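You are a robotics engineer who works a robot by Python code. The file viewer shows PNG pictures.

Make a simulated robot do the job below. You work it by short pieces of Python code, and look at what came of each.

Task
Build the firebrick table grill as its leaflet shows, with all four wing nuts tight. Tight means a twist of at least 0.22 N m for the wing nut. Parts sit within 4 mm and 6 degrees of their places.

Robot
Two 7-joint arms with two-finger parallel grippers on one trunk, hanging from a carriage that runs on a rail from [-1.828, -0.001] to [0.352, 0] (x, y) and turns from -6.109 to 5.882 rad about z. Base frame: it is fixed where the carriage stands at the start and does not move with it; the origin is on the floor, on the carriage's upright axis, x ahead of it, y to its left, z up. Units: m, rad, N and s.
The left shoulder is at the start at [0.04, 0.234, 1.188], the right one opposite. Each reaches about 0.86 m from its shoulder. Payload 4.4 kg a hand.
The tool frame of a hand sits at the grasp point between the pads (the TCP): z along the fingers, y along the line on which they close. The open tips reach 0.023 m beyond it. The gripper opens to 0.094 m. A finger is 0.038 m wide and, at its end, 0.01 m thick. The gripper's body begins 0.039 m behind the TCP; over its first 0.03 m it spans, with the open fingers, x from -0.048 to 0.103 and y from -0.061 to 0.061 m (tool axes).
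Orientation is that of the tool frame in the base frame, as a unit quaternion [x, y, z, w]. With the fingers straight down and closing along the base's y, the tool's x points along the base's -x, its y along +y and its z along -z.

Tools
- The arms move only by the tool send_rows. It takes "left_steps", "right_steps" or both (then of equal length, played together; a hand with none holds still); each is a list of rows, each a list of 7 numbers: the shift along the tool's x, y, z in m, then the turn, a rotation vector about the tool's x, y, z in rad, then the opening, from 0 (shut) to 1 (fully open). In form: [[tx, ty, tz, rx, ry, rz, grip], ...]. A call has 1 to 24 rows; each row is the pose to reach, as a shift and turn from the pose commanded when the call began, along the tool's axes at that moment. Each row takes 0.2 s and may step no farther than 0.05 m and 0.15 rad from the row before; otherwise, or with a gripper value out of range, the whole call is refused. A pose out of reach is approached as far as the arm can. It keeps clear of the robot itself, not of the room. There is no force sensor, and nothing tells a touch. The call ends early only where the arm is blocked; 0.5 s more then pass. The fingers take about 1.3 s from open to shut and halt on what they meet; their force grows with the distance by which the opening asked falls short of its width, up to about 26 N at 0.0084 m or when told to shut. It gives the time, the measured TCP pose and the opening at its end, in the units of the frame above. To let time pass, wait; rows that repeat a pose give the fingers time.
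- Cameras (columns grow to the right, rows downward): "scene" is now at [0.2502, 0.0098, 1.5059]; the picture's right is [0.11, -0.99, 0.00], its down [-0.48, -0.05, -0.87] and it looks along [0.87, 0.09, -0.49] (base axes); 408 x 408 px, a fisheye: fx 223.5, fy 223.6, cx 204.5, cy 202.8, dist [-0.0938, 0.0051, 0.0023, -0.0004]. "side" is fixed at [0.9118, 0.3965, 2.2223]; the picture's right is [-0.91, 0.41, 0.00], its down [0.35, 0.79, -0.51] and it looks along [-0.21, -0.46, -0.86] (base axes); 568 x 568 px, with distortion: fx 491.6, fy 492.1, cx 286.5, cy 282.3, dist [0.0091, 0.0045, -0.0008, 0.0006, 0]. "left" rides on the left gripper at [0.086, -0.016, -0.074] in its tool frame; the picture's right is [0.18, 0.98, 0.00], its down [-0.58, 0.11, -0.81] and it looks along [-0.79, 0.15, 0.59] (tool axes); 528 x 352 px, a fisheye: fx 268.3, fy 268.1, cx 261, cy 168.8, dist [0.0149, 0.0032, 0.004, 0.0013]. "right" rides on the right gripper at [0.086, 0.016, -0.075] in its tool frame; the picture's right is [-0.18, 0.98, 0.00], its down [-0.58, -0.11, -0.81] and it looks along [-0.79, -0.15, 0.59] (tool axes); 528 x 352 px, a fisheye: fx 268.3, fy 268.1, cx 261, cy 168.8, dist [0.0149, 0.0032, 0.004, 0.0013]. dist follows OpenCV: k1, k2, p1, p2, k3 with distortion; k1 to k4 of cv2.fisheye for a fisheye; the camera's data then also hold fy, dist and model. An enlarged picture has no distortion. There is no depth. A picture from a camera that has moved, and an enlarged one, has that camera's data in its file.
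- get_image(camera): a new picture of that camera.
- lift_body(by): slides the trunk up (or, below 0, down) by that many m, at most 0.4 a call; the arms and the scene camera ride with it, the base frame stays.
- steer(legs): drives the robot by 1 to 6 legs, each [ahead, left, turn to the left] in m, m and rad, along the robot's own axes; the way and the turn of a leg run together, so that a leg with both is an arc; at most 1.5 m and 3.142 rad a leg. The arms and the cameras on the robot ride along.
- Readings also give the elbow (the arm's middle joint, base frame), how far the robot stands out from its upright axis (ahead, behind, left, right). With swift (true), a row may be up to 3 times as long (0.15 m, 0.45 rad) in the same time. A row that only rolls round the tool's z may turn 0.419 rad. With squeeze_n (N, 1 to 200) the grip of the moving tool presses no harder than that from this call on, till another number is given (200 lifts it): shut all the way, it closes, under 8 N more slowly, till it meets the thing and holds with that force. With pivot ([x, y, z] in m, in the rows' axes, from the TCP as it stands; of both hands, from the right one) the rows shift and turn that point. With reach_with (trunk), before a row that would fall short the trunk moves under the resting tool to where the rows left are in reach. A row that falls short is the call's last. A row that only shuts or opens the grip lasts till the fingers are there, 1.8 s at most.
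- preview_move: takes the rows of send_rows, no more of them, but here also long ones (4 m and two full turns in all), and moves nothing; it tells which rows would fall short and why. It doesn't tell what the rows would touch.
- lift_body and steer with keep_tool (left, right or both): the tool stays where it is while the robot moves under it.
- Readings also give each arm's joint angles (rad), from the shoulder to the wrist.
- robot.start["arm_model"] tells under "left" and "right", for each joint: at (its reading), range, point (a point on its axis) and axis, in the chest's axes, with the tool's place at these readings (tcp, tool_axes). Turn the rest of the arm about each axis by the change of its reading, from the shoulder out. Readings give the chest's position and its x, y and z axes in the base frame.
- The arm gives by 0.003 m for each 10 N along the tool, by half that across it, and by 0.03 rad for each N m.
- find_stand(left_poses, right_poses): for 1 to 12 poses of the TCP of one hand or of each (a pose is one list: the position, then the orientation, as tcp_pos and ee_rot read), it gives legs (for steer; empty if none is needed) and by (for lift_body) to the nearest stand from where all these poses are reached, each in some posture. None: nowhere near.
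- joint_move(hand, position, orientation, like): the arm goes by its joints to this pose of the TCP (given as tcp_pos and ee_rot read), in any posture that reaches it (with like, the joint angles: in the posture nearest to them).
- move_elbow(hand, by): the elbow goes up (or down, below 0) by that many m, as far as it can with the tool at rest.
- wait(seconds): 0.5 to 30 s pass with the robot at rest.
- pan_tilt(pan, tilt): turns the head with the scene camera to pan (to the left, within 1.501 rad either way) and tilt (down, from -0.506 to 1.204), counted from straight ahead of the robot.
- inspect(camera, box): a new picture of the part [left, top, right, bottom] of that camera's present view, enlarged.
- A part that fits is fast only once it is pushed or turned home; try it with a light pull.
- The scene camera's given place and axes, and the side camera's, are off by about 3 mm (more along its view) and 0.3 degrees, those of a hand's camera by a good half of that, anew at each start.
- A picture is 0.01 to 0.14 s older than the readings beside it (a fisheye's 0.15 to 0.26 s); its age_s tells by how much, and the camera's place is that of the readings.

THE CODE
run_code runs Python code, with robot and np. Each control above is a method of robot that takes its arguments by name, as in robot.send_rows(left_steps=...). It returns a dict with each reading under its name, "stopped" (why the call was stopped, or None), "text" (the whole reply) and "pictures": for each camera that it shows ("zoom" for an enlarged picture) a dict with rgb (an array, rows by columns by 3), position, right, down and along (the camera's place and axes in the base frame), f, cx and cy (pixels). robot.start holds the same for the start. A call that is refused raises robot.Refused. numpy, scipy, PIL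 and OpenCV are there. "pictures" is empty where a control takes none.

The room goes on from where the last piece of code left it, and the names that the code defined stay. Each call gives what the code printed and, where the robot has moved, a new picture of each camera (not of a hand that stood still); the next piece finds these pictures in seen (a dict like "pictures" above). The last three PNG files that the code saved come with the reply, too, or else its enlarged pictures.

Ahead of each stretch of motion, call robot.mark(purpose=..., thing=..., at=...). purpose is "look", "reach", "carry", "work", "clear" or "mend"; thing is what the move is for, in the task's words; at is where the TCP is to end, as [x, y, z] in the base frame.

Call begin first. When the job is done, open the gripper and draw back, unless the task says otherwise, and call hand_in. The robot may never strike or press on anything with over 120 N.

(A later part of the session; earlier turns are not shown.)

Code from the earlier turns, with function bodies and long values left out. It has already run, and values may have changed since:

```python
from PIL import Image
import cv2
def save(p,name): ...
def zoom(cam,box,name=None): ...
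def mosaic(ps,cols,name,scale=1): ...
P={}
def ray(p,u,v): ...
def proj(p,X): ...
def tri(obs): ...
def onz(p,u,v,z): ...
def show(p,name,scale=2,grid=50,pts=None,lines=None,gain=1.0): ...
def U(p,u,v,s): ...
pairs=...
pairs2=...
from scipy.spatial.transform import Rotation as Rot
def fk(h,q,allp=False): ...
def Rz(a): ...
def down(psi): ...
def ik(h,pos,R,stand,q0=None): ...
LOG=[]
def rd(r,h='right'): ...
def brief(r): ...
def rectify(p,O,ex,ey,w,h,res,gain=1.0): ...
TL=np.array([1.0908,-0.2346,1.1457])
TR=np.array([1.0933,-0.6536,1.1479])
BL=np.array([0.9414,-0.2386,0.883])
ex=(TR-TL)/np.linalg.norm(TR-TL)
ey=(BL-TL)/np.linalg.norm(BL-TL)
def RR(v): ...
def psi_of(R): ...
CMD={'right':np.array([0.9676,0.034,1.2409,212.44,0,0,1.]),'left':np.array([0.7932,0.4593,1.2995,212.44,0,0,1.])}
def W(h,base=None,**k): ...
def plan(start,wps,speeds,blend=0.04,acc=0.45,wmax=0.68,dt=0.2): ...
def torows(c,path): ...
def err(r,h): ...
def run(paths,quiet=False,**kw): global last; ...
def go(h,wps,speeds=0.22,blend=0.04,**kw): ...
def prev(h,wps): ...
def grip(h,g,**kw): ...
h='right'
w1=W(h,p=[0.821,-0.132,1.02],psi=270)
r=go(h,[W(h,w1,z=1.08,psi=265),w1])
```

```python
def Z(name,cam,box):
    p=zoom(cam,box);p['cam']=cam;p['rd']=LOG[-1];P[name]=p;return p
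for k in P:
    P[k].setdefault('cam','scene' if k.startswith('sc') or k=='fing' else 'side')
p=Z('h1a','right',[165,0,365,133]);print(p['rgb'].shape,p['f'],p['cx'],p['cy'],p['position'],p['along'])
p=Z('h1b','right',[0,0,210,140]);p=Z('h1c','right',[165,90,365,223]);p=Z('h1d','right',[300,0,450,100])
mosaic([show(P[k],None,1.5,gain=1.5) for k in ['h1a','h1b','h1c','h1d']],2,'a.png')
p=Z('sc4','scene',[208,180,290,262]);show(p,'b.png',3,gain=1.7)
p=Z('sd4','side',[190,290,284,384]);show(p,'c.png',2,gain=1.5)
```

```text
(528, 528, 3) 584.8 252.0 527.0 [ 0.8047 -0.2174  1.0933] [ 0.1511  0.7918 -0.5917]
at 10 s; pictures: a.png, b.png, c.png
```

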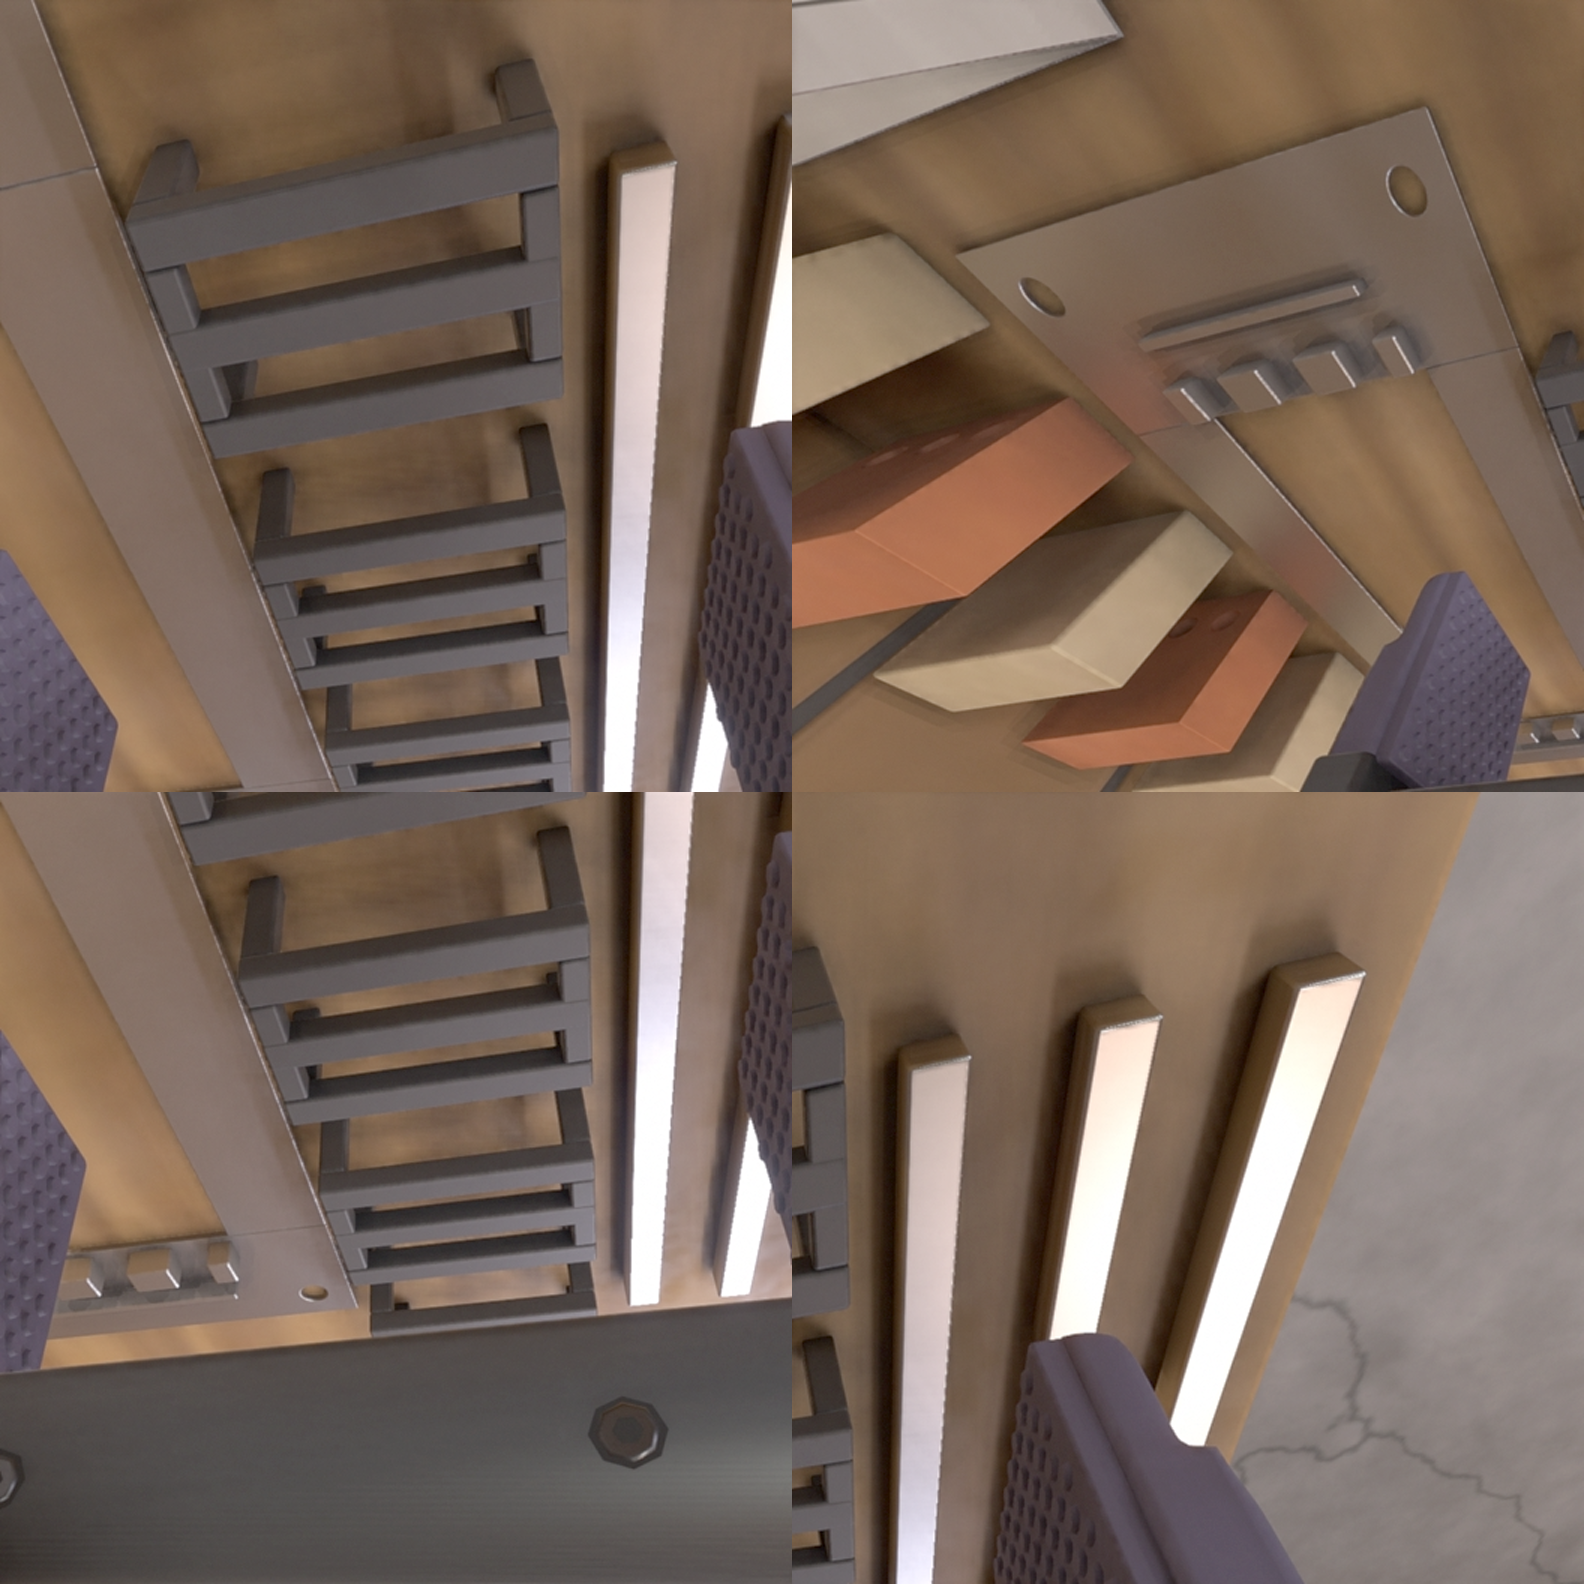

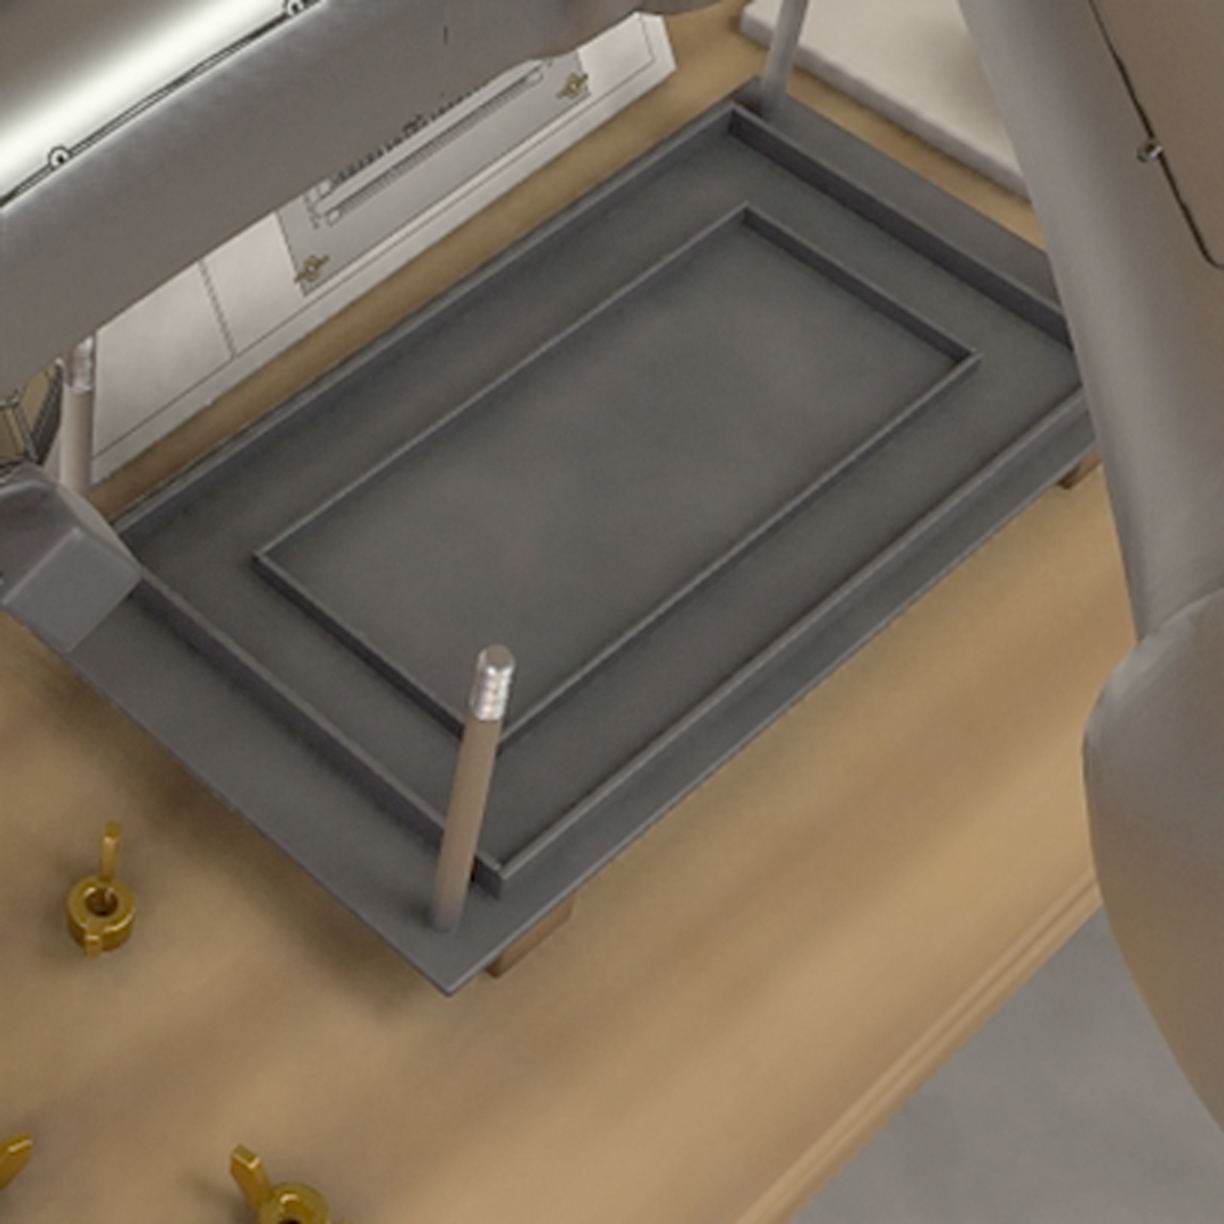

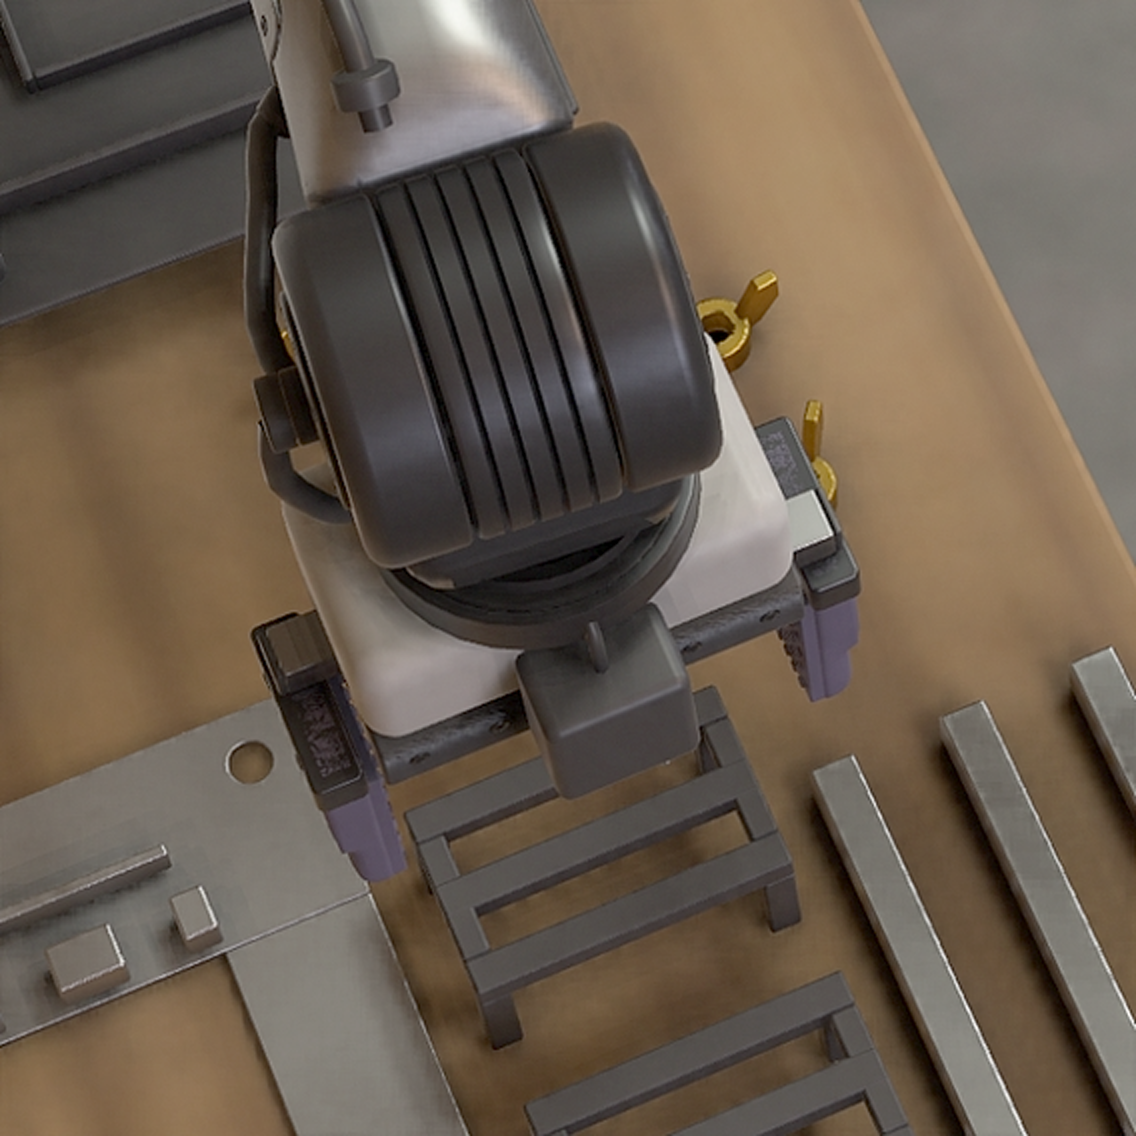

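```python
src=r'''
import numpy as np, cv2
from scipy.spatial.transform import Rotation as Rot
from scipy.optimize import least_squares
from scipy.ndimage import map_coordinates, gaussian_filter
PAR={};PRI={}
def par(n,v,s,force=False):
    if n not in PAR or force:
        PAR[n]=np.atleast_1d(np.array(v,float));PRI[n]=(PAR[n].copy(),np.broadcast_to(np.array(s,float),PAR[n].shape).copy())
par('cam_side',np.zeros(6),[.003,.003,.006,.005,.005,.005]);par('cam_scene',np.zeros(6),[.003,.003,.006,.005,.005,.005])
par('cam_right',np.zeros(6),[.0017,.0017,.003,.003,.003,.003]);par('cam_left',np.zeros(6),[.0017,.0017,.003,.003,.003,.003])
def rv(v): return cv2.Rodrigues(np.array(v,float))[0]
def stopname(p):
    if p['cam']=='side': return None
    n='st_%s_%s'%(p['cam'],'_'.join('%.4f'%a for a in p['position']))
    par(n,np.zeros(6),[.0004]*3+[.001]*3 if p['cam']!='scene' else [.0006]*3+[.0015]*3);return n
def camof(p):
    R=np.stack([p['right'],p['down'],p['along']],1);u,_,vt=np.linalg.svd(R);R=u@vt
    c=PAR['cam_'+p['cam']];s=stopname(p)
    if s: c=c+PAR[s]
    return np.array(p['position'])+R@c[:3],R@rv(c[3:])
def cor(p):
    o,R=camof(p);q=dict(p);q.update(position=o,right=R[:,0],down=R[:,1],along=R[:,2]);return q
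def pj(p,o,R,X):
    Y=(X-o)@R;return np.stack([p['cx']+p['f']*Y[...,0]/Y[...,2],p['cy']+p['f']*Y[...,1]/Y[...,2]],-1),Y[...,2]
_c=np.array([[i,j,k] for i in (0,1) for j in (0,1) for k in (0,1)])
_e=np.array([(a,b) for a in range(8) for b in range(a+1,8) if np.abs(_c[a]-_c[b]).sum()==1])
def bx(x0,x1,y0,y1,z0,z1): return [[min(x0,x1),min(y0,y1),min(z0,z1)],[max(x0,x1),max(y0,y1),max(z0,z1)]]
def bedges(B):
    B=np.array(B);C=B[:,0,None,:]+_c[None]*(B[:,1]-B[:,0])[:,None,:];return C[:,_e].reshape(-1,2,3)
def circ(x,y,z,r,n=16):
    a=np.linspace(0,2*np.pi,n+1);r=r*(1+np.pi**2/n**2/3);C=np.stack([x+r*np.cos(a),y+r*np.sin(a),z+0*a],1);return np.stack([C[:-1],C[1:]],1)
MOD={};INST={}
def pose(i):
    v=PAR['p_'+i];R=rv([v[4],v[5],0])@rv([0,0,v[3]]);t=v[:3].copy()
    if INST[i].get('on'): t[2]+=PAR[INST[i]['on']][0]
    return t,R
def inst(i,m,v,s=None,on=None):
    INST[i]={'m':m,'on':on};par('p_'+i,v,[.01,.01,1e-5,.05,1e-5,1e-5] if s is None else s,True)
def world(i,cache=None):
    m=INST[i]['m']
    if cache is None or m not in cache:
        d=MOD[m](PAR['d_'+m])
        if cache is not None: cache[m]=d
    else: d=cache[m]
    t,R=pose(i);return d['E']@R.T+t,d
def blocked(o,X,insts,eps=.0003):
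    out=np.zeros(len(X),bool)
    for i in insts:
        t,R=pose(i);B=np.array(MOD[INST[i]['m']](PAR['d_'+INST[i]['m']])['B'])
        a=(o-t)@R;d=(X-o)@R;d=np.where(np.abs(d)<1e-9,1e-9,d)
        t0=(B[None,:,0]+eps-a)/d[:,None];t1=(B[None,:,1]-eps-a)/d[:,None]
        n=np.minimum(t0,t1).max(2);f=np.maximum(t0,t1).min(2)
        out|=((n<f)&(n<1)&(f>0)).any(1)
    return out
def inside(B,X):
    B=np.array(B);return ((X[:,None]>B[None,:,0])&(X[:,None]<B[None,:,1])).all(2).any(1)
def samples(p,i,occ,step=7):
    o,R=camof(p);E,d=world(i);q,z=pj(p,o,R,E);ok=(z>.02).all(1)
    L=np.linalg.norm(q[:,1]-q[:,0],axis=1);ei=[];tt=[]
    for k in np.where(ok)[0]:
        n=int(min(max(1,L[k]/step),150));ei+=[k]*n;tt+=list((np.arange(n)+.5)/n)
    ei=np.array(ei,int);tt=np.array(tt)
    if len(ei)==0: return ei,tt
    X=E[ei,0]+(E[ei,1]-E[ei,0])*tt[:,None];u,_=pj(p,o,R,X);H,Wd=p['rgb'].shape[:2]
    k=(u[:,0]>4)&(u[:,0]<Wd-5)&(u[:,1]>4)&(u[:,1]<H-5)&~blocked(o,X,occ)
    # drop seams between boxes
    El=d['E'];Xl=El[ei,0]+(El[ei,1]-El[ei,0])*tt[:,None];cnt=np.zeros(len(ei),int)
    for s in _c: cnt+=inside(d['B'],Xl+(s-.5)*.0004)
    nb=d.get('nb',len(El));k&=(ei>=nb)|(cnt==2)|(cnt==6)|(cnt==1)
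    if 'mask' in p: 
        uu=np.clip(np.round(u).astype(int),0,[Wd-1,H-1]);k&=~p['mask'][uu[:,1],uu[:,0]]
    return ei[k],tt[k]
def locate(p,o,R,E,d,ei,tt):
    X=E[ei,0]+(E[ei,1]-E[ei,0])*tt[:,None]
    if 'rad' in d:
        r=d['rad'][ei];s=np.cross(E[ei,1]-E[ei,0],X-o);X=X+s/np.linalg.norm(s,axis=1,keepdims=True)*r[:,None]
    return X
def grads(p):
    if 'G' not in p:
        im=gaussian_filter(255*(p['rgb']/255.)**.6,(.8,.8,0));p['G']=np.gradient(im,axis=(0,1))
    return p['G']
def match(p,i,occ,rad,thr=2.0):
    ei,tt=samples(p,i,occ)
    if len(ei)==0: return None
    o,R=camof(p);E,d=world(i);X=locate(p,o,R,E,d,ei,tt);u,z=pj(p,o,R,X);u2,_=pj(p,o,R,X+(E[ei,1]-E[ei,0])*.01)
    t=u2-u;t/=np.linalg.norm(t,axis=1,keepdims=True);n=np.stack([-t[:,1],t[:,0]],1)
    rp=np.clip(rad*p['f']/np.median(z),1.6,25)
    s=np.arange(-rp-.5,rp+.51,.25);Gy,Gx=grads(p);gn=0;gt=0
    a=np.zeros((3,len(ei),len(s)));b=a.copy()
    for dl in (-2,0,2):
        Q=u[:,None]+s[None,:,None]*n[:,None]+dl*t[:,None]
        for c in range(3):
            gx=map_coordinates(Gx[...,c],[Q[...,1],Q[...,0]],order=1);gy=map_coordinates(Gy[...,c],[Q[...,1],Q[...,0]],order=1)
            a[c]+=(gx*n[:,0,None]+gy*n[:,1,None])/3;b[c]+=(gx*t[:,0,None]+gy*t[:,1,None])/3
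    gn=np.sqrt((a**2).mean(0));gt=np.sqrt((b**2).mean(0));gs=gaussian_filter(gn,(0,1.5))
    pk=np.zeros_like(gn,bool);pk[:,1:-1]=(gs[:,1:-1]>=gs[:,:-2])&(gs[:,1:-1]>gs[:,2:])
    sc=np.where(pk&(gt<.4*gn)&(gn>thr),np.sqrt(gn)*np.exp(-.5*(s/rp*1.3)**2),0);j=sc.argmax(1);k=sc.max(1)>0
    I=np.arange(len(j));jj=np.clip(j,1,len(s)-2);y0,y1,y2=gs[I,jj-1],gs[I,jj],gs[I,jj+1]
    off=s[j]+.25*np.clip(.5*(y0-y2)/np.minimum(y0-2*y1+y2,-1e-9),-1,1)
    sig=np.hypot(.6,.00025*p['f']/z)
    if k.sum()==0: return None
    return dict(p=p,i=i,ei=ei[k],tt=tt[k],q=(u+off[:,None]*n)[k],n=n[k],sig=sig[k],tot=len(k))
def resid(M,cache=None):
    p=M['p'];o,R=camof(p)
    if 'pt' in M: return (pj(p,o,R,M['pt']())[0]-M['q'])/M['sig']
    E,d=world(M['i'],cache);u,_=pj(p,o,R,locate(p,o,R,E,d,M['ei'],M['tt']));return ((u-M['q'])*M['n']).sum(1)/M['sig']
def deps(M):
    s={'cam_'+M['p']['cam'],stopname(M['p'])}
    if 'i' in M: s|={'p_'+M['i'],'d_'+INST[M['i']]['m'],INST[M['i']]['on']}
    return s|set(M.get('deps',[]))
def solve(Ms,free,iters=4,wt=.1):
    free=[f for f in dict.fromkeys(free) if f];off={};n=0
    for f in free: off[f]=n;n+=len(PAR[f])
    for it in range(iters):
        H=np.zeros((n,n));g=np.zeros(n)
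        for f in free:
            m,s=PRI[f];k=np.arange(off[f],off[f]+len(m));H[k,k]+=1/s**2;g[k]+=(PAR[f]-m)/s**2
        for M in Ms:
            ca={};r=resid(M,ca);J=[];ix=[]
            for f in deps(M):
                if f in off:
                    for j in range(len(PAR[f])):
                        if PRI[f][1][j]<2e-5: continue
                        PAR[f][j]+=1e-6;J.append((resid(M,None if f.startswith('d_') else ca)-r)/1e-6);PAR[f][j]-=1e-6;ix.append(off[f]+j)
            if not J: continue
            J=np.array(J).T;w=(1/(1+(r/3)**2) if 'pt' in M else wt/(1+(r/1.2)**2))
            H[np.ix_(ix,ix)]+=J.T@(J*w[:,None]);g[ix]+=J.T@(w*r)
        dx=-np.linalg.solve(H,g)
        for f in free: PAR[f]+=dx[off[f]:off[f]+len(PAR[f])]
    C=np.sqrt(np.diag(np.linalg.inv(H)));return {f:C[off[f]:off[f]+len(PAR[f])] for f in free}
def fit(views,free,rads=(.003,.002,.001,.0007),extra=[],verbose=True):
    for rad in rads:
        Ms=[m for p,ins,occ in views for i in ins for m in [match(p,i,list(ins)+list(occ),rad)] if m]
        C=solve(Ms+extra,free,iters=3)
    if verbose:
        print(' '.join('%s:%s %d/%d %.1f;'%(M['p'].get('name'),M['i'],len(M['ei']),M['tot'],np.median(np.abs(resid(M)))) for M in Ms))
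    return Ms,C
def overlay(p,ins,occ=(),scale=1.5,gain=1.5):
    im=np.clip(255*(p['rgb']/255.)**(1/gain),0,255).astype(np.uint8);im=cv2.resize(im,None,fx=scale,fy=scale,interpolation=cv2.INTER_CUBIC)
    o,R=camof(p)
    for i in ins:
        ei,tt=samples(p,i,list(ins)+list(occ),4)
        if len(ei)==0: continue
        E,d=world(i);u,_=pj(p,o,R,locate(p,o,R,E,d,ei,tt))
        for q in (u+.5)*scale-.5: cv2.circle(im,(int(q[0]*16),int(q[1]*16)),10,(0,255,0),-1,cv2.LINE_AA,4)
    return im
'''
open('mf.py','w').write(src);exec(src)
def m_grate(d):
    L,Wd,H,bw,bt,ew,lx,ly=d;B=[bx(-L/2,L/2,y-bw/2,y+bw/2,H-bt,H) for y in (-Wd/2+bw/2,0,Wd/2-bw/2)]
    for s in (-1,1):
        B.append(bx(s*L/2,s*(L/2-ew),-Wd/2+1e-5,Wd/2-1e-5,H-bt,H))
        for t in (-1,1): B.append(bx(s*L/2,s*(L/2-lx),t*Wd/2,t*(Wd/2-ly),0,H-bt))
    return dict(B=B,E=bedges(B))
def m_box(d):
    B=[bx(-d[0]/2,d[0]/2,-d[1]/2,d[1]/2,0,d[2])];return dict(B=B,E=bedges(B))
def ring(X,Y,tx,ty,z0,z1): return [bx(s*X,s*(X-tx),-Y,Y,z0,z1) for s in (-1,1)]+[bx(-X+tx,X-tx,s*Y,s*(Y-ty),z0,z1) for s in (-1,1)]
def m_base(d):
    X,Y,t,ix,iy,it,ih,ox,oy,ot,oh,sx,sy,sr,sh=d
    B=[bx(-X,X,-Y,Y,-t,0)]+ring(ix,iy,it,it,0,ih)+ring(ox,oy,ot,ot,0,oh);E=[bedges(B)];nb=len(E[0]);rad=[np.zeros(nb)]
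    for a in (-1,1):
        for b in (-1,1):
            e=np.array([[[a*sx,b*sy,.002],[a*sx,b*sy,sh-.002]]]*2);E.append(e);rad.append([sr,-sr])
            E.append(circ(a*sx,b*sy,sh-.0004,sr-.0003,12));rad.append(np.zeros(12))
    return dict(B=B,E=np.concatenate(E),nb=nb,rad=np.concatenate(rad))
def m_frame(d):
    X,Y,t,ix,iy,sx,sy,hr,y0,y1,lh,a0,a1,b0,b1,ry0,ry1,rx,rh=d
    B=ring(X,Y,X-ix,Y-iy,0,t)
    for s in (-1,1):
        B.append(bx(-rx,rx,s*ry0,s*ry1,t,rh))
        for u in (-1,1): B+=[bx(u*a0,u*a1,s*y0,s*y1,t,lh),bx(u*b0,u*b1,s*y0,s*y1,t,lh)]
    E=[bedges(B)];nb=len(E[0])
    for a in (-1,1):
        for b in (-1,1): E.append(circ(a*sx,b*sy,t,hr))
    return dict(B=B,E=np.concatenate(E),nb=nb)
MOD.update(grate=m_grate,brick=m_box,bar=m_box,base=m_base,frame=m_frame)
for k in P: P[k]['name']=k
# point bundle for a first camera correction
PT=[]
def pt(n,pic,u,v,s,o=(0,0)):
    PT.append(dict(p=P[pic],pt=(lambda n=n:PAR['x_'+n]),q=np.array(U(None,u-o[0],v-o[1],s)[1:]),sig=1.0,deps=['x_'+n],n_=n))
for k,(a,b) in pairs.items(): pt(k,'sc1',*a,3);pt(k,'sd1',*b,2)
for k,(a,b) in pairs2.items():
    if 'bot' not in k and 'inner' not in k: pt(k,'sc2',*a,3);pt(k,'sd2',*b,2)
pt('holeNL','sd1',755,708,2);pt('cornNL','sd1',793,720,2)
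for n,q in {'g4 top far R':(127,224),'g4 top near R':(557,125),'g4 top near L':(563,398),'g4 top far L':(217,459),'bar1 R near':(676,162)}.items(): pt(n,'h1a',*q,1.5)
for n,q in {'cornNR':(1427,107),'cornFR':(957,256),'holeNR':(1406,190),'holeFR':(1042,297),'b8 bot near L':(990,326)}.items(): pt(n,'h1b',*q,1.5,(792,0))
for n,q in {'holeNL':(314,1293),'cornNL':(357,1307),'bar1 L near':(659,1303)}.items(): pt(n,'h1c',*q,1.5,(0,792))
pt('bar3 R near','h1d',1365,973,1.5,(792,792))
for n,q in {'holeFL':(325,209),'holeNL':(417,375),'holeNR':(827,70),'cornNR':(855,77),'cornFL':(298,208),'b1 top far L':(138,58),'b1 top far R':(178,38),'b1 top near L':(182,153),'b1 top near R':(224,129),'b1 bot near L':(246,219),'g1 top far L':(377,425),'g1 top near L':(445,549),'g1 top near R':(531,484),'g1 top far R':(461,364),'g4 top far R':(802,110),'g4 top near R':(878,192),'g4 top near L':(814,236),'g4 top far L':(738,153),'bar3 L near':(562,739),'bar3 R near':(961,351),'bar1 L near':(492,608),'bar1 R near':(885,262)}.items(): pt(n,'sc3',*q,3)
for n,q in {'studNL top':(497,657),'base NL':(449,990),'nut3':(101,901),'inner FL':(253,556),'inner FR':(746,202),'inner NR':(983,354),'base FR':(756,76),'outer FR':(731,101)}.items(): pt(n,'sc4',*q,3)
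for n,q in {'inner FL':(463,785),'inner FR':(303,356),'inner NR':(509,286),'base FR':(173,291),'outer FR':(209,319)}.items(): pt(n,'sd2',*q,2)
names=list(dict.fromkeys(m['n_'] for m in PT))
for n in names: par('x_'+n,tri([(m['p'],*m['q']) for m in PT if m['n_']==n])[0],1,True)
free=['x_'+n for n in names]+['cam_side','cam_scene','cam_right']+[stopname(m['p']) for m in PT]
C=solve(PT,free,iters=6)
for n in names: print(n,PAR['x_'+n],np.round(C['x_'+n]*1e3,1),[round(float(np.linalg.norm(resid(m))),1) for m in PT if m['n_']==n])
for c in ['cam_side','cam_scene','cam_right']: print(c,PAR[c]*1e3,C[c]*1e3)
```

```text
holeFL [1.0276 0.1018 0.8792] [2.3 2.3 3.1] [0.2, 0.1, 0.3]
holeFR [ 1.0278 -0.2016  0.878 ] [2.3 1.9 2.7] [0.7, 0.2, 0.3]
holeNR [ 0.8911 -0.2017  0.8786] [1.8 1.7 2.8] [0.2, 0.4, 0.2, 0.6]
cornNR [ 0.8756 -0.215   0.878 ] [1.8 1.7 2.9] [0.3, 0.8, 0.3, 0.7]
cornFR [ 1.0418 -0.2152  0.8782] [2.4 1.9 2.7] [0.1, 0.2, 0.1]
cornFL [1.042  0.1152 0.8771] [2.4 2.3 3.2] [0.3, 0.4, 0.3]
b1 top near L [1.0551 0.1414 0.9649] [2.3 2.3 2.9] [0.0, 0.1, 0.2]
b1 top near R [1.0562 0.1181 0.9632] [2.3 2.3 2.9] [0.6, 0.4, 0.1]
b1 top far L [1.1422 0.1415 0.9637] [2.6 2.4 3. ] [0.3, 0.2, 0.7]
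b1 top far R [1.1434 0.1179 0.9631] [2.6 2.4 3. ] [0.1, 0.1, 0.2]
b1 bot near L [1.0564 0.1419 0.8769] [2.4 2.4 3.2] [0.3, 0.1, 0.5]
b8 top near L [ 1.0559 -0.1985  0.9623] [2.4 2.1 3. ] [0.2, 0.2]
b8 top near R [ 1.0566 -0.223   0.9627] [2.4 2.2 3. ] [0.1, 0.1]
b8 top far L [ 1.1433 -0.199   0.9619] [2.6 2.3 3.1] [0.3, 0.2]
b8 top far R [ 1.1435 -0.2233  0.9623] [2.7 2.3 3.1] [0.1, 0.1]
b8 bot near L [ 1.0555 -0.1987  0.8774] [2.4 1.9 2.7] [1.6, 0.5, 0.4]
g1 top near L [0.7841 0.1217 0.9179] [1.8 2.1 2.7] [2.7, 1.8, 0.8]
g1 top near R [0.7842 0.0769 0.9171] [1.7 2.  2.7] [2.1, 1.0, 1.0]
g1 top far L [0.8621 0.1224 0.9169] [2.  2.2 2.9] [2.3, 3.2, 1.4]
g1 top far R [0.8622 0.0769 0.9153] [1.9 2.  2.8] [0.5, 0.1, 0.4]
g1 bot near L [0.7843 0.1253 0.8768] [1.8 2.1 2.9] [0.2, 0.2]
g4 top near L [ 0.7847 -0.1105  0.9164] [1.5 1.7 2.3] [4.0, 1.7, 0.1, 1.7]
g4 top near R [ 0.7845 -0.1588  0.9144] [1.5 1.7 2.4] [1.6, 0.8, 0.4, 0.3]
g4 top far L [ 0.8618 -0.1104  0.9162] [1.6 1.8 2.4] [1.8, 2.7, 0.2, 0.5]
g4 top far R [ 0.8627 -0.1583  0.914 ] [1.6 1.7 2.5] [0.5, 0.5, 0.1, 1.2]
bar1 L near [0.7581 0.1214 0.8872] [1.6 2.1 2.4] [0.7, 1.0, 0.3, 0.6]
bar1 R near [ 0.7578 -0.1391  0.8867] [1.5 1.7 2.4] [0.5, 1.3, 0.3, 0.7]
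bar3 L near [0.6904 0.1208 0.8859] [1.7 2.  2.8] [0.3, 0.3, 0.7]
bar3 R near [ 0.6897 -0.1391  0.8868] [1.4 1.6 2.3] [0.6, 0.6, 0.2, 0.9]
nut1 [ 0.8033 -0.2074  0.8855] [1.8 1.9 3. ] [0.2, 0.2]
nut2 [ 0.7422 -0.2112  0.8843] [1.8 1.9 3. ] [0.7, 0.7]
studFL top [ 0.9056 -0.341   1.0074] [1.9 2.4 3.3] [0.5, 0.2]
studNL top [ 0.7691 -0.3382  1.0079] [1.6 2.  2.8] [0.1, 0.2, 0.2]
base NL [ 0.7556 -0.3253  0.8998] [1.7 2.1 3.2] [0.3, 0.3, 0.3]
base FL [ 0.9199 -0.3289  0.8976] [2.  2.5 3.8] [0.4, 0.1]
nut3 [ 0.838  -0.2869  0.8864] [1.8 2.1 3.2] [0.8, 0.3, 0.4]
nut4 [ 0.7444 -0.259   0.8881] [1.6 2.1 3.4] [0.2, 0.1]
holeNL [0.8914 0.1021 0.8787] [1.8 2.2 2.5] [0.7, 0.2, 0.7]
cornNL [0.8765 0.1152 0.8788] [1.8 2.2 2.6] [0.5, 0.3]
inner FL [ 0.8808 -0.3862  0.9059] [1.9 2.5 3.6] [0.1, 0.1]
inner FR [ 0.8762 -0.5994  0.9074] [2.2 3.5 4.1] [0.1, 0.0]
inner NR [ 0.7895 -0.5973  0.9083] [2.  3.7 4.3] [0.0, 0.0]
base FR [ 0.9147 -0.6578  0.8998] [2.4 3.9 4.3] [0.2, 0.2]
outer FR [ 0.9054 -0.6287  0.9122] [2.3 3.7 4.1] [0.1, 0.0]
cam_side [ 0.0447  0.0445 -2.8355  0.4409 -2.1594  1.9809] [2.6513 2.573  4.847  2.0768 1.9937 2.648 ]
cam_scene [-0.3988  1.9464  2.2377  0.8279  0.7574  3.8828] [1.9251 2.1497 2.5316 2.6534 2.5686 2.6703]
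cam_right [ 0.2896  0.8266 -0.0206  0.6124  0.435   0.7446] [1.4036 1.4555 2.0812 2.7014 2.4524 2.5207]
at 10 s; pictures: none, as the robot has not moved
```

```python
par('ztab',[.8765],.01,True)
par('d_grate',[.078,.047,.039,.009,.006,.007,.007,.007],.0015,True)
par('d_brick',[.087,.024,.086],.002,True);par('d_bar',[.012,.26,.011],.002,True)
par('d_base',[.082,.165,.003,.044,.107,.002,.006,.074,.137,.002,.012,.068,.1515,.004,.108],.0015,True)
par('d_frame',[.083,.165,.002,.045,.109,.068,.1515,.006,.111,.122,.010,.0075,.024,.039,.047,.131,.135,.042,.008],.0015,True)
for k,y in enumerate([.0995,.0215,-.056,-.134]): inst(f'g{k+1}','grate',[.8232,y,0,0,0,0],on='ztab')
for k in range(8): inst(f'b{k+1}','brick',[1.0993,.1298-k*.04866,0,0,0,0],on='ztab')
for k,x in enumerate([.7638,.730,.696]): inst(f'r{k+1}','bar',[x,-.009,0,0,0,0],on='ztab')
inst('frame','frame',[.9594,-.0499,0,0,0,0],on='ztab')
inst('base','base',[.835,-.4905,.023,-.017,0,0],[.01,.01,.005,.05,1e-5,1e-5],on='ztab')
Z('sd5','side',[215,365,309,459]);Z('sd6','side',[110,350,204,444]);Z('sd7','side',[135,425,229,519]);Z('sd8','side',[175,395,269,489])
Z('sc5','scene',[105,255,215,365]);Z('sc6','scene',[65,185,165,285])
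for k in P: P[k]['name']=k
G=['g1','g2','g3','g4'];Bk=[f'b{k+1}' for k in range(8)];Br=['r1','r2','r3'];ALL=G+Bk+Br+['frame']
mosaic([overlay(P[k],ALL) for k in ['h1a','h1b','sd5']]+[overlay(P['sd2'],['base'])],2,'a.png')
```

```text
at 10 s; pictures: a.png
```

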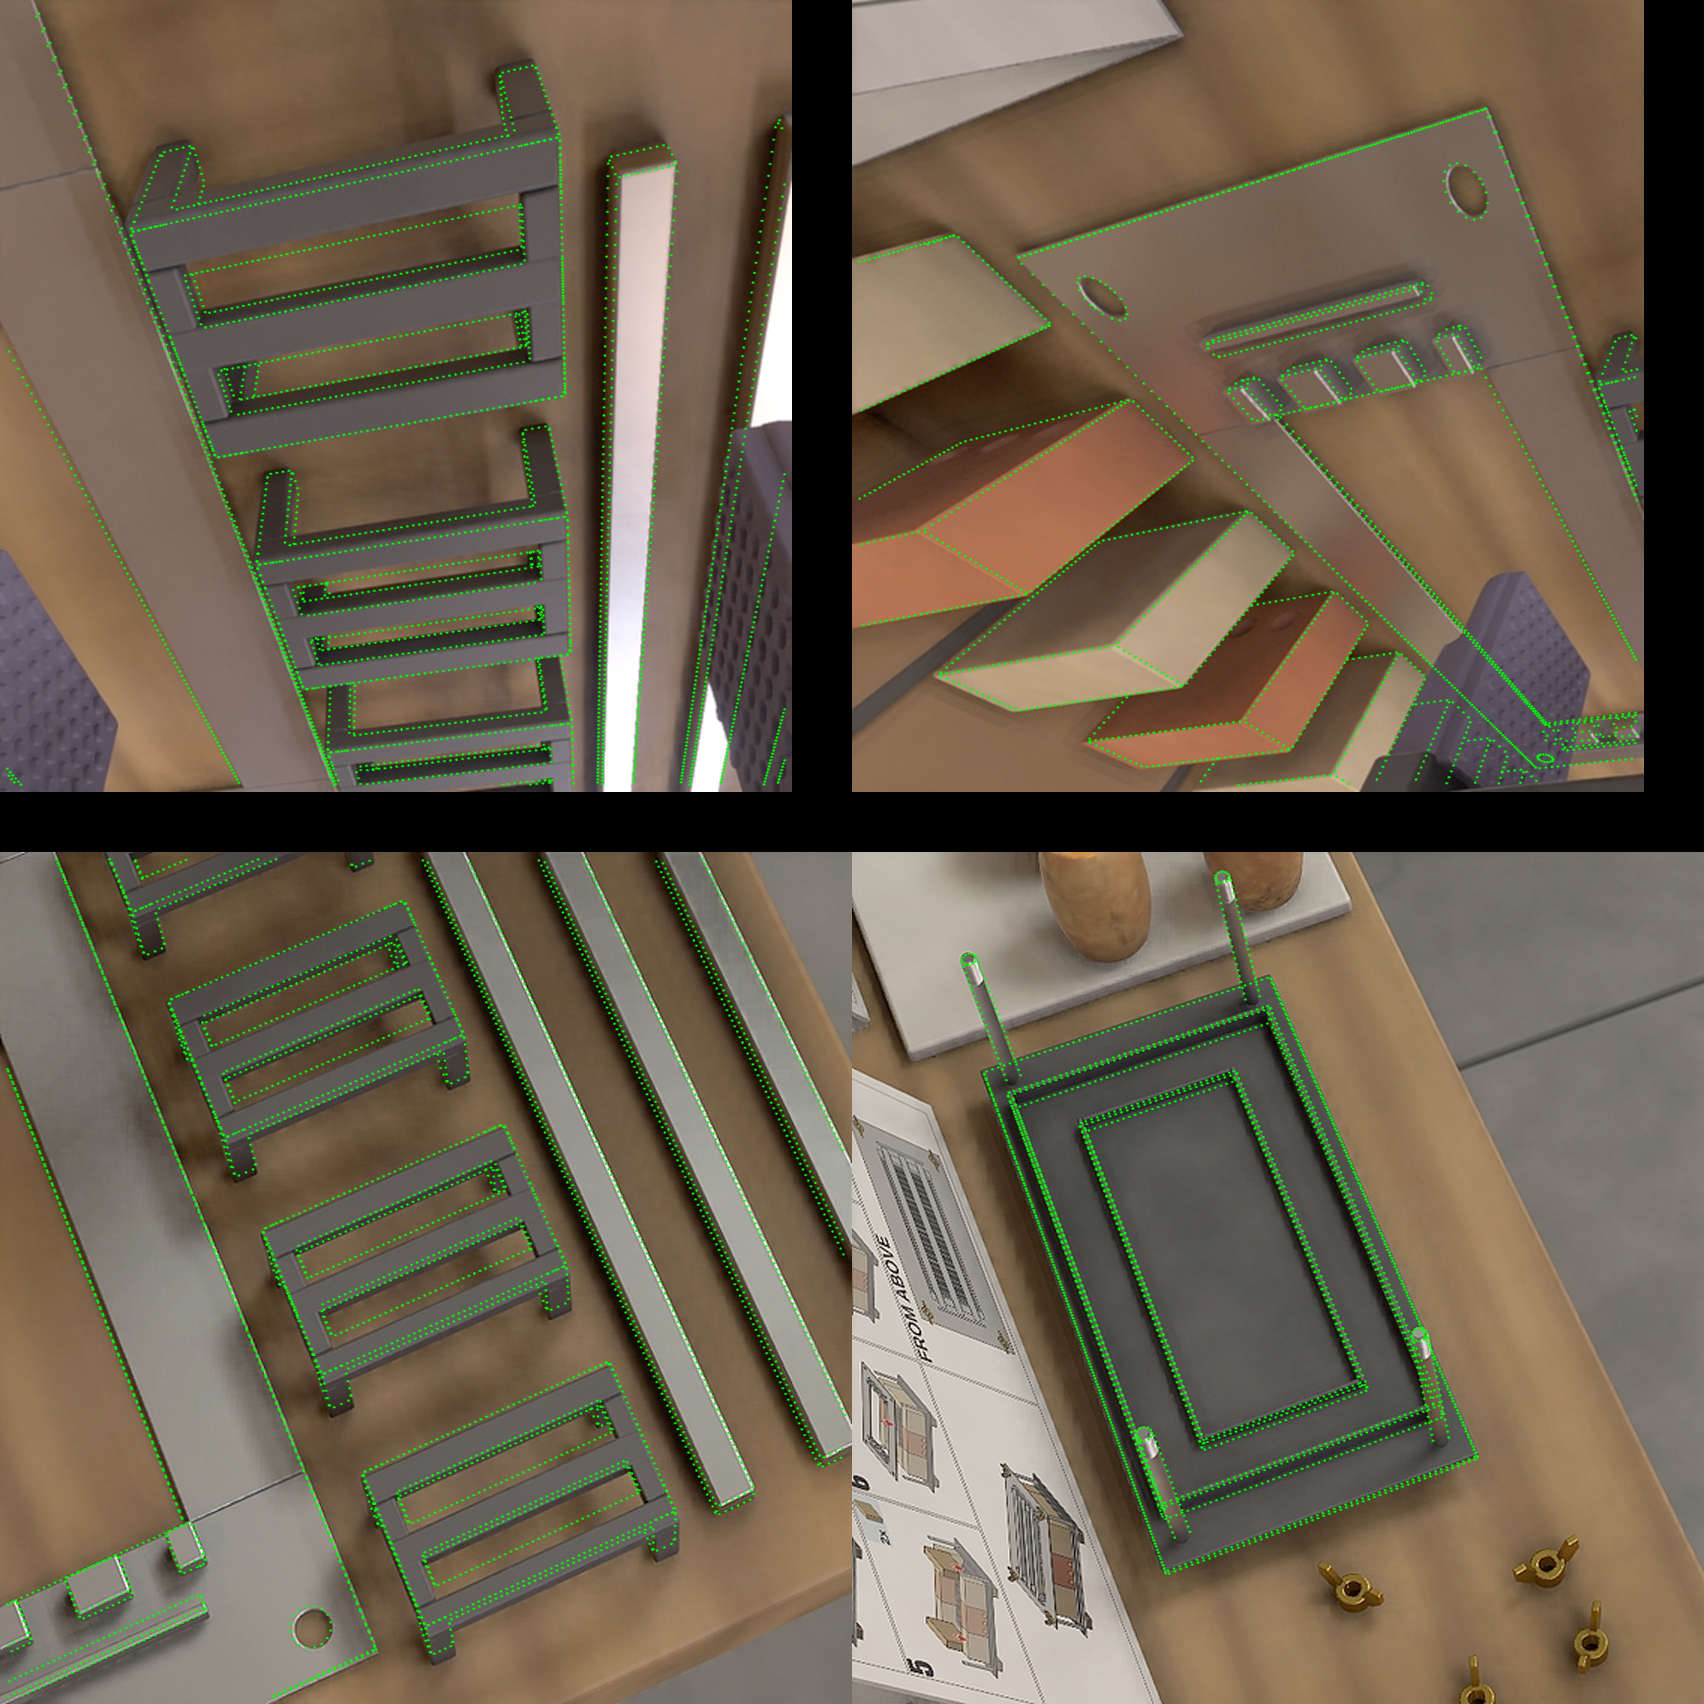

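```python
import time
def handmask(p,w):
    # rough mask of gripper in a hand camera picture (tool-frame boxes)
    t,R=rd(p['rd'],p['cam']);m=np.zeros(p['rgb'].shape[:2],np.uint8)
    Bs=[bx(-.027,.027,-.05,.05,-.065,-.037)]+[bx(-.02,.02,s*(w/2-.001),s*(w/2+.014),-.045,.003) for s in (-1,1)]+[bx(-.014,.014,s*(w/2-.001),s*(w/2+.011),0,.0245) for s in (-1,1)]
    for B in Bs:
        B=np.array(B);Cn=(B[0]+_c*(B[1]-B[0]))@R.T+t;q=proj(p,Cn)
        cv2.fillConvexPoly(m,cv2.convexHull(np.clip(q,-2e4,2e4).astype(np.int32)),1)
    p['mask']=m>0
for k in ['h1a','h1b','h1c','h1d']: handmask(P[k],.094)
PAR['d_grate'][1]=.048;PAR['p_g4'][1]=-.1348;PAR['d_grate'][3]=.008
V0=[(P[k],ALL,[]) for k in ['sc1','sd1','sc3','h1a','h1b','h1c','h1d','sd5','sd6','sd7','sd8','sc5','sc6']]+[(P[k],['base'],[]) for k in ['sc2','sd2','sc4','sd3']]
def allfree(V,dims=True,cams=True):
    f=[]
    for p,ins,occ in V:
        if cams: f+=['cam_'+p['cam']]
        f+=[stopname(p)]
        for i in ins: f+=['p_'+i]+(['d_'+INST[i]['m'],INST[i]['on']] if dims else [])
    return f
t0=time.time();Ms,C=fit(V0,allfree(V0),rads=(.003,.002,.0012,.0008),verbose=False);print(time.time()-t0)
def rep(C,names):
    for n in names: print(n,np.round(PAR[n]*1e3,1),'+-',np.round(C[n]*1e3,1) if n in C else '')
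rep(C,['ztab','cam_side','cam_scene','cam_right','d_grate','d_brick','d_bar','d_base','d_frame']+['p_'+i for i in ALL+['base']])
mosaic([overlay(P[k],ALL) for k in ['h1a','h1b','sd5']]+[overlay(P['sd2'],['base'])],2,'a.png')
```

```text
58.766329526901245
ztab [876.3] +- [1.7]
cam_side [-2.1  0.  -0.3  0.2 -0.6  1.6] +- [1.7 1.7 2.8 0.9 1.2 1.7]
cam_scene [-1.8  1.5  4.2 -0.6  1.7  1.7] +- [1.2 1.6 1.6 1.4 1.7 1.6]
cam_right [0.4 1.5 0.4 2.8 3.1 2.3] +- [1.  1.2 1.6 1.2 1.7 1.5]
d_grate [78.3 49.2 38.1  8.5  7.3  6.2  7.4  6.7] +- [0.2 0.1 0.2 0.1 0.1 0.1 0.1 0.3]
d_brick [87.6 24.8 86.7] +- [0.2 0.1 0.3]
d_bar [ 10.9 260.3  12.2] +- [0.1 0.6 0.2]
d_base [ 83.  165.    0.4  42.8 105.9   0.2   6.3  73.7 137.    2.7  11.2  68.1 151.5   3.9 107.1] +- [0.2 0.4 0.4 0.2 0.3 0.2 0.3 0.2 0.3 0.1 0.2 0.2 0.4 0.1 0.5]
d_frame [ 83.2 165.3   1.2  46.3 108.3  68.2 151.4   5.3 110.7 122.1  11.7   7.5  23.6  38.7  46.9 131.8 135.   42.1   5.6] +- [0.2 0.3 0.2 0.1 0.2 0.2 0.3 0.1 0.3 0.3 0.3 0.2 0.2 0.2 0.2 0.3 0.3 0.4 0.3]
p_g1 [823.  100.9   0.   -0.1   0.    0. ] +- [1.1 1.3 0.  3.2 0.  0. ]
p_g2 [823.   22.8   0.   -0.8   0.    0. ] +- [1.  1.2 0.  3.  0.  0. ]
p_g3 [822.8 -55.3   0.    0.2   0.    0. ] +- [1.  1.2 0.  2.8 0.  0. ]
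p_g4 [ 822.7 -133.6    0.    -0.9    0.     0. ] +- [1.  1.1 0.  2.8 0.  0. ]
p_b1 [1099.   129.9    0.     0.1    0.     0. ] +- [1.4 1.5 0.  3.8 0.  0. ]
p_b2 [1099.    81.2    0.    -0.9    0.     0. ] +- [1.4 1.5 0.  3.8 0.  0. ]
p_b3 [1099.    32.6    0.    -1.2    0.     0. ] +- [1.3 1.4 0.  4.  0.  0. ]
p_b4 [1098.9  -16.     0.    -0.8    0.     0. ] +- [1.3 1.4 0.  4.  0.  0. ]
p_b5 [1098.9  -64.7    0.    -1.8    0.     0. ] +- [1.3 1.4 0.  4.1 0.  0. ]
p_b6 [1099.  -113.3    0.    -0.5    0.     0. ] +- [1.3 1.4 0.  3.4 0.  0. ]
p_b7 [1098.9 -161.9    0.    -2.2    0.     0. ] +- [1.3 1.4 0.  3.5 0.  0. ]
p_b8 [1098.8 -210.4    0.     0.1    0.     0. ] +- [1.3 1.4 0.  4.4 0.  0. ]
p_r1 [762.9  -9.1   0.    0.2   0.    0. ] +- [1.  1.2 0.  2.  0.  0. ]
p_r2 [728.9  -9.2   0.   -0.1   0.    0. ] +- [1.  1.2 0.  2.1 0.  0. ]
p_r3 [694.9  -9.3   0.    0.2   0.    0. ] +- [1.  1.2 0.  2.3 0.  0. ]
p_frame [958.5 -49.6   0.   -0.3   0.    0. ] +- [1.1 1.3 0.  1.9 0.  0. ]
p_base [ 835.  -490.3   24.2  -16.9    0.     0. ] +- [1.3 1.4 0.5 2.  0.  0. ]
at 10 s; pictures: a.png
```

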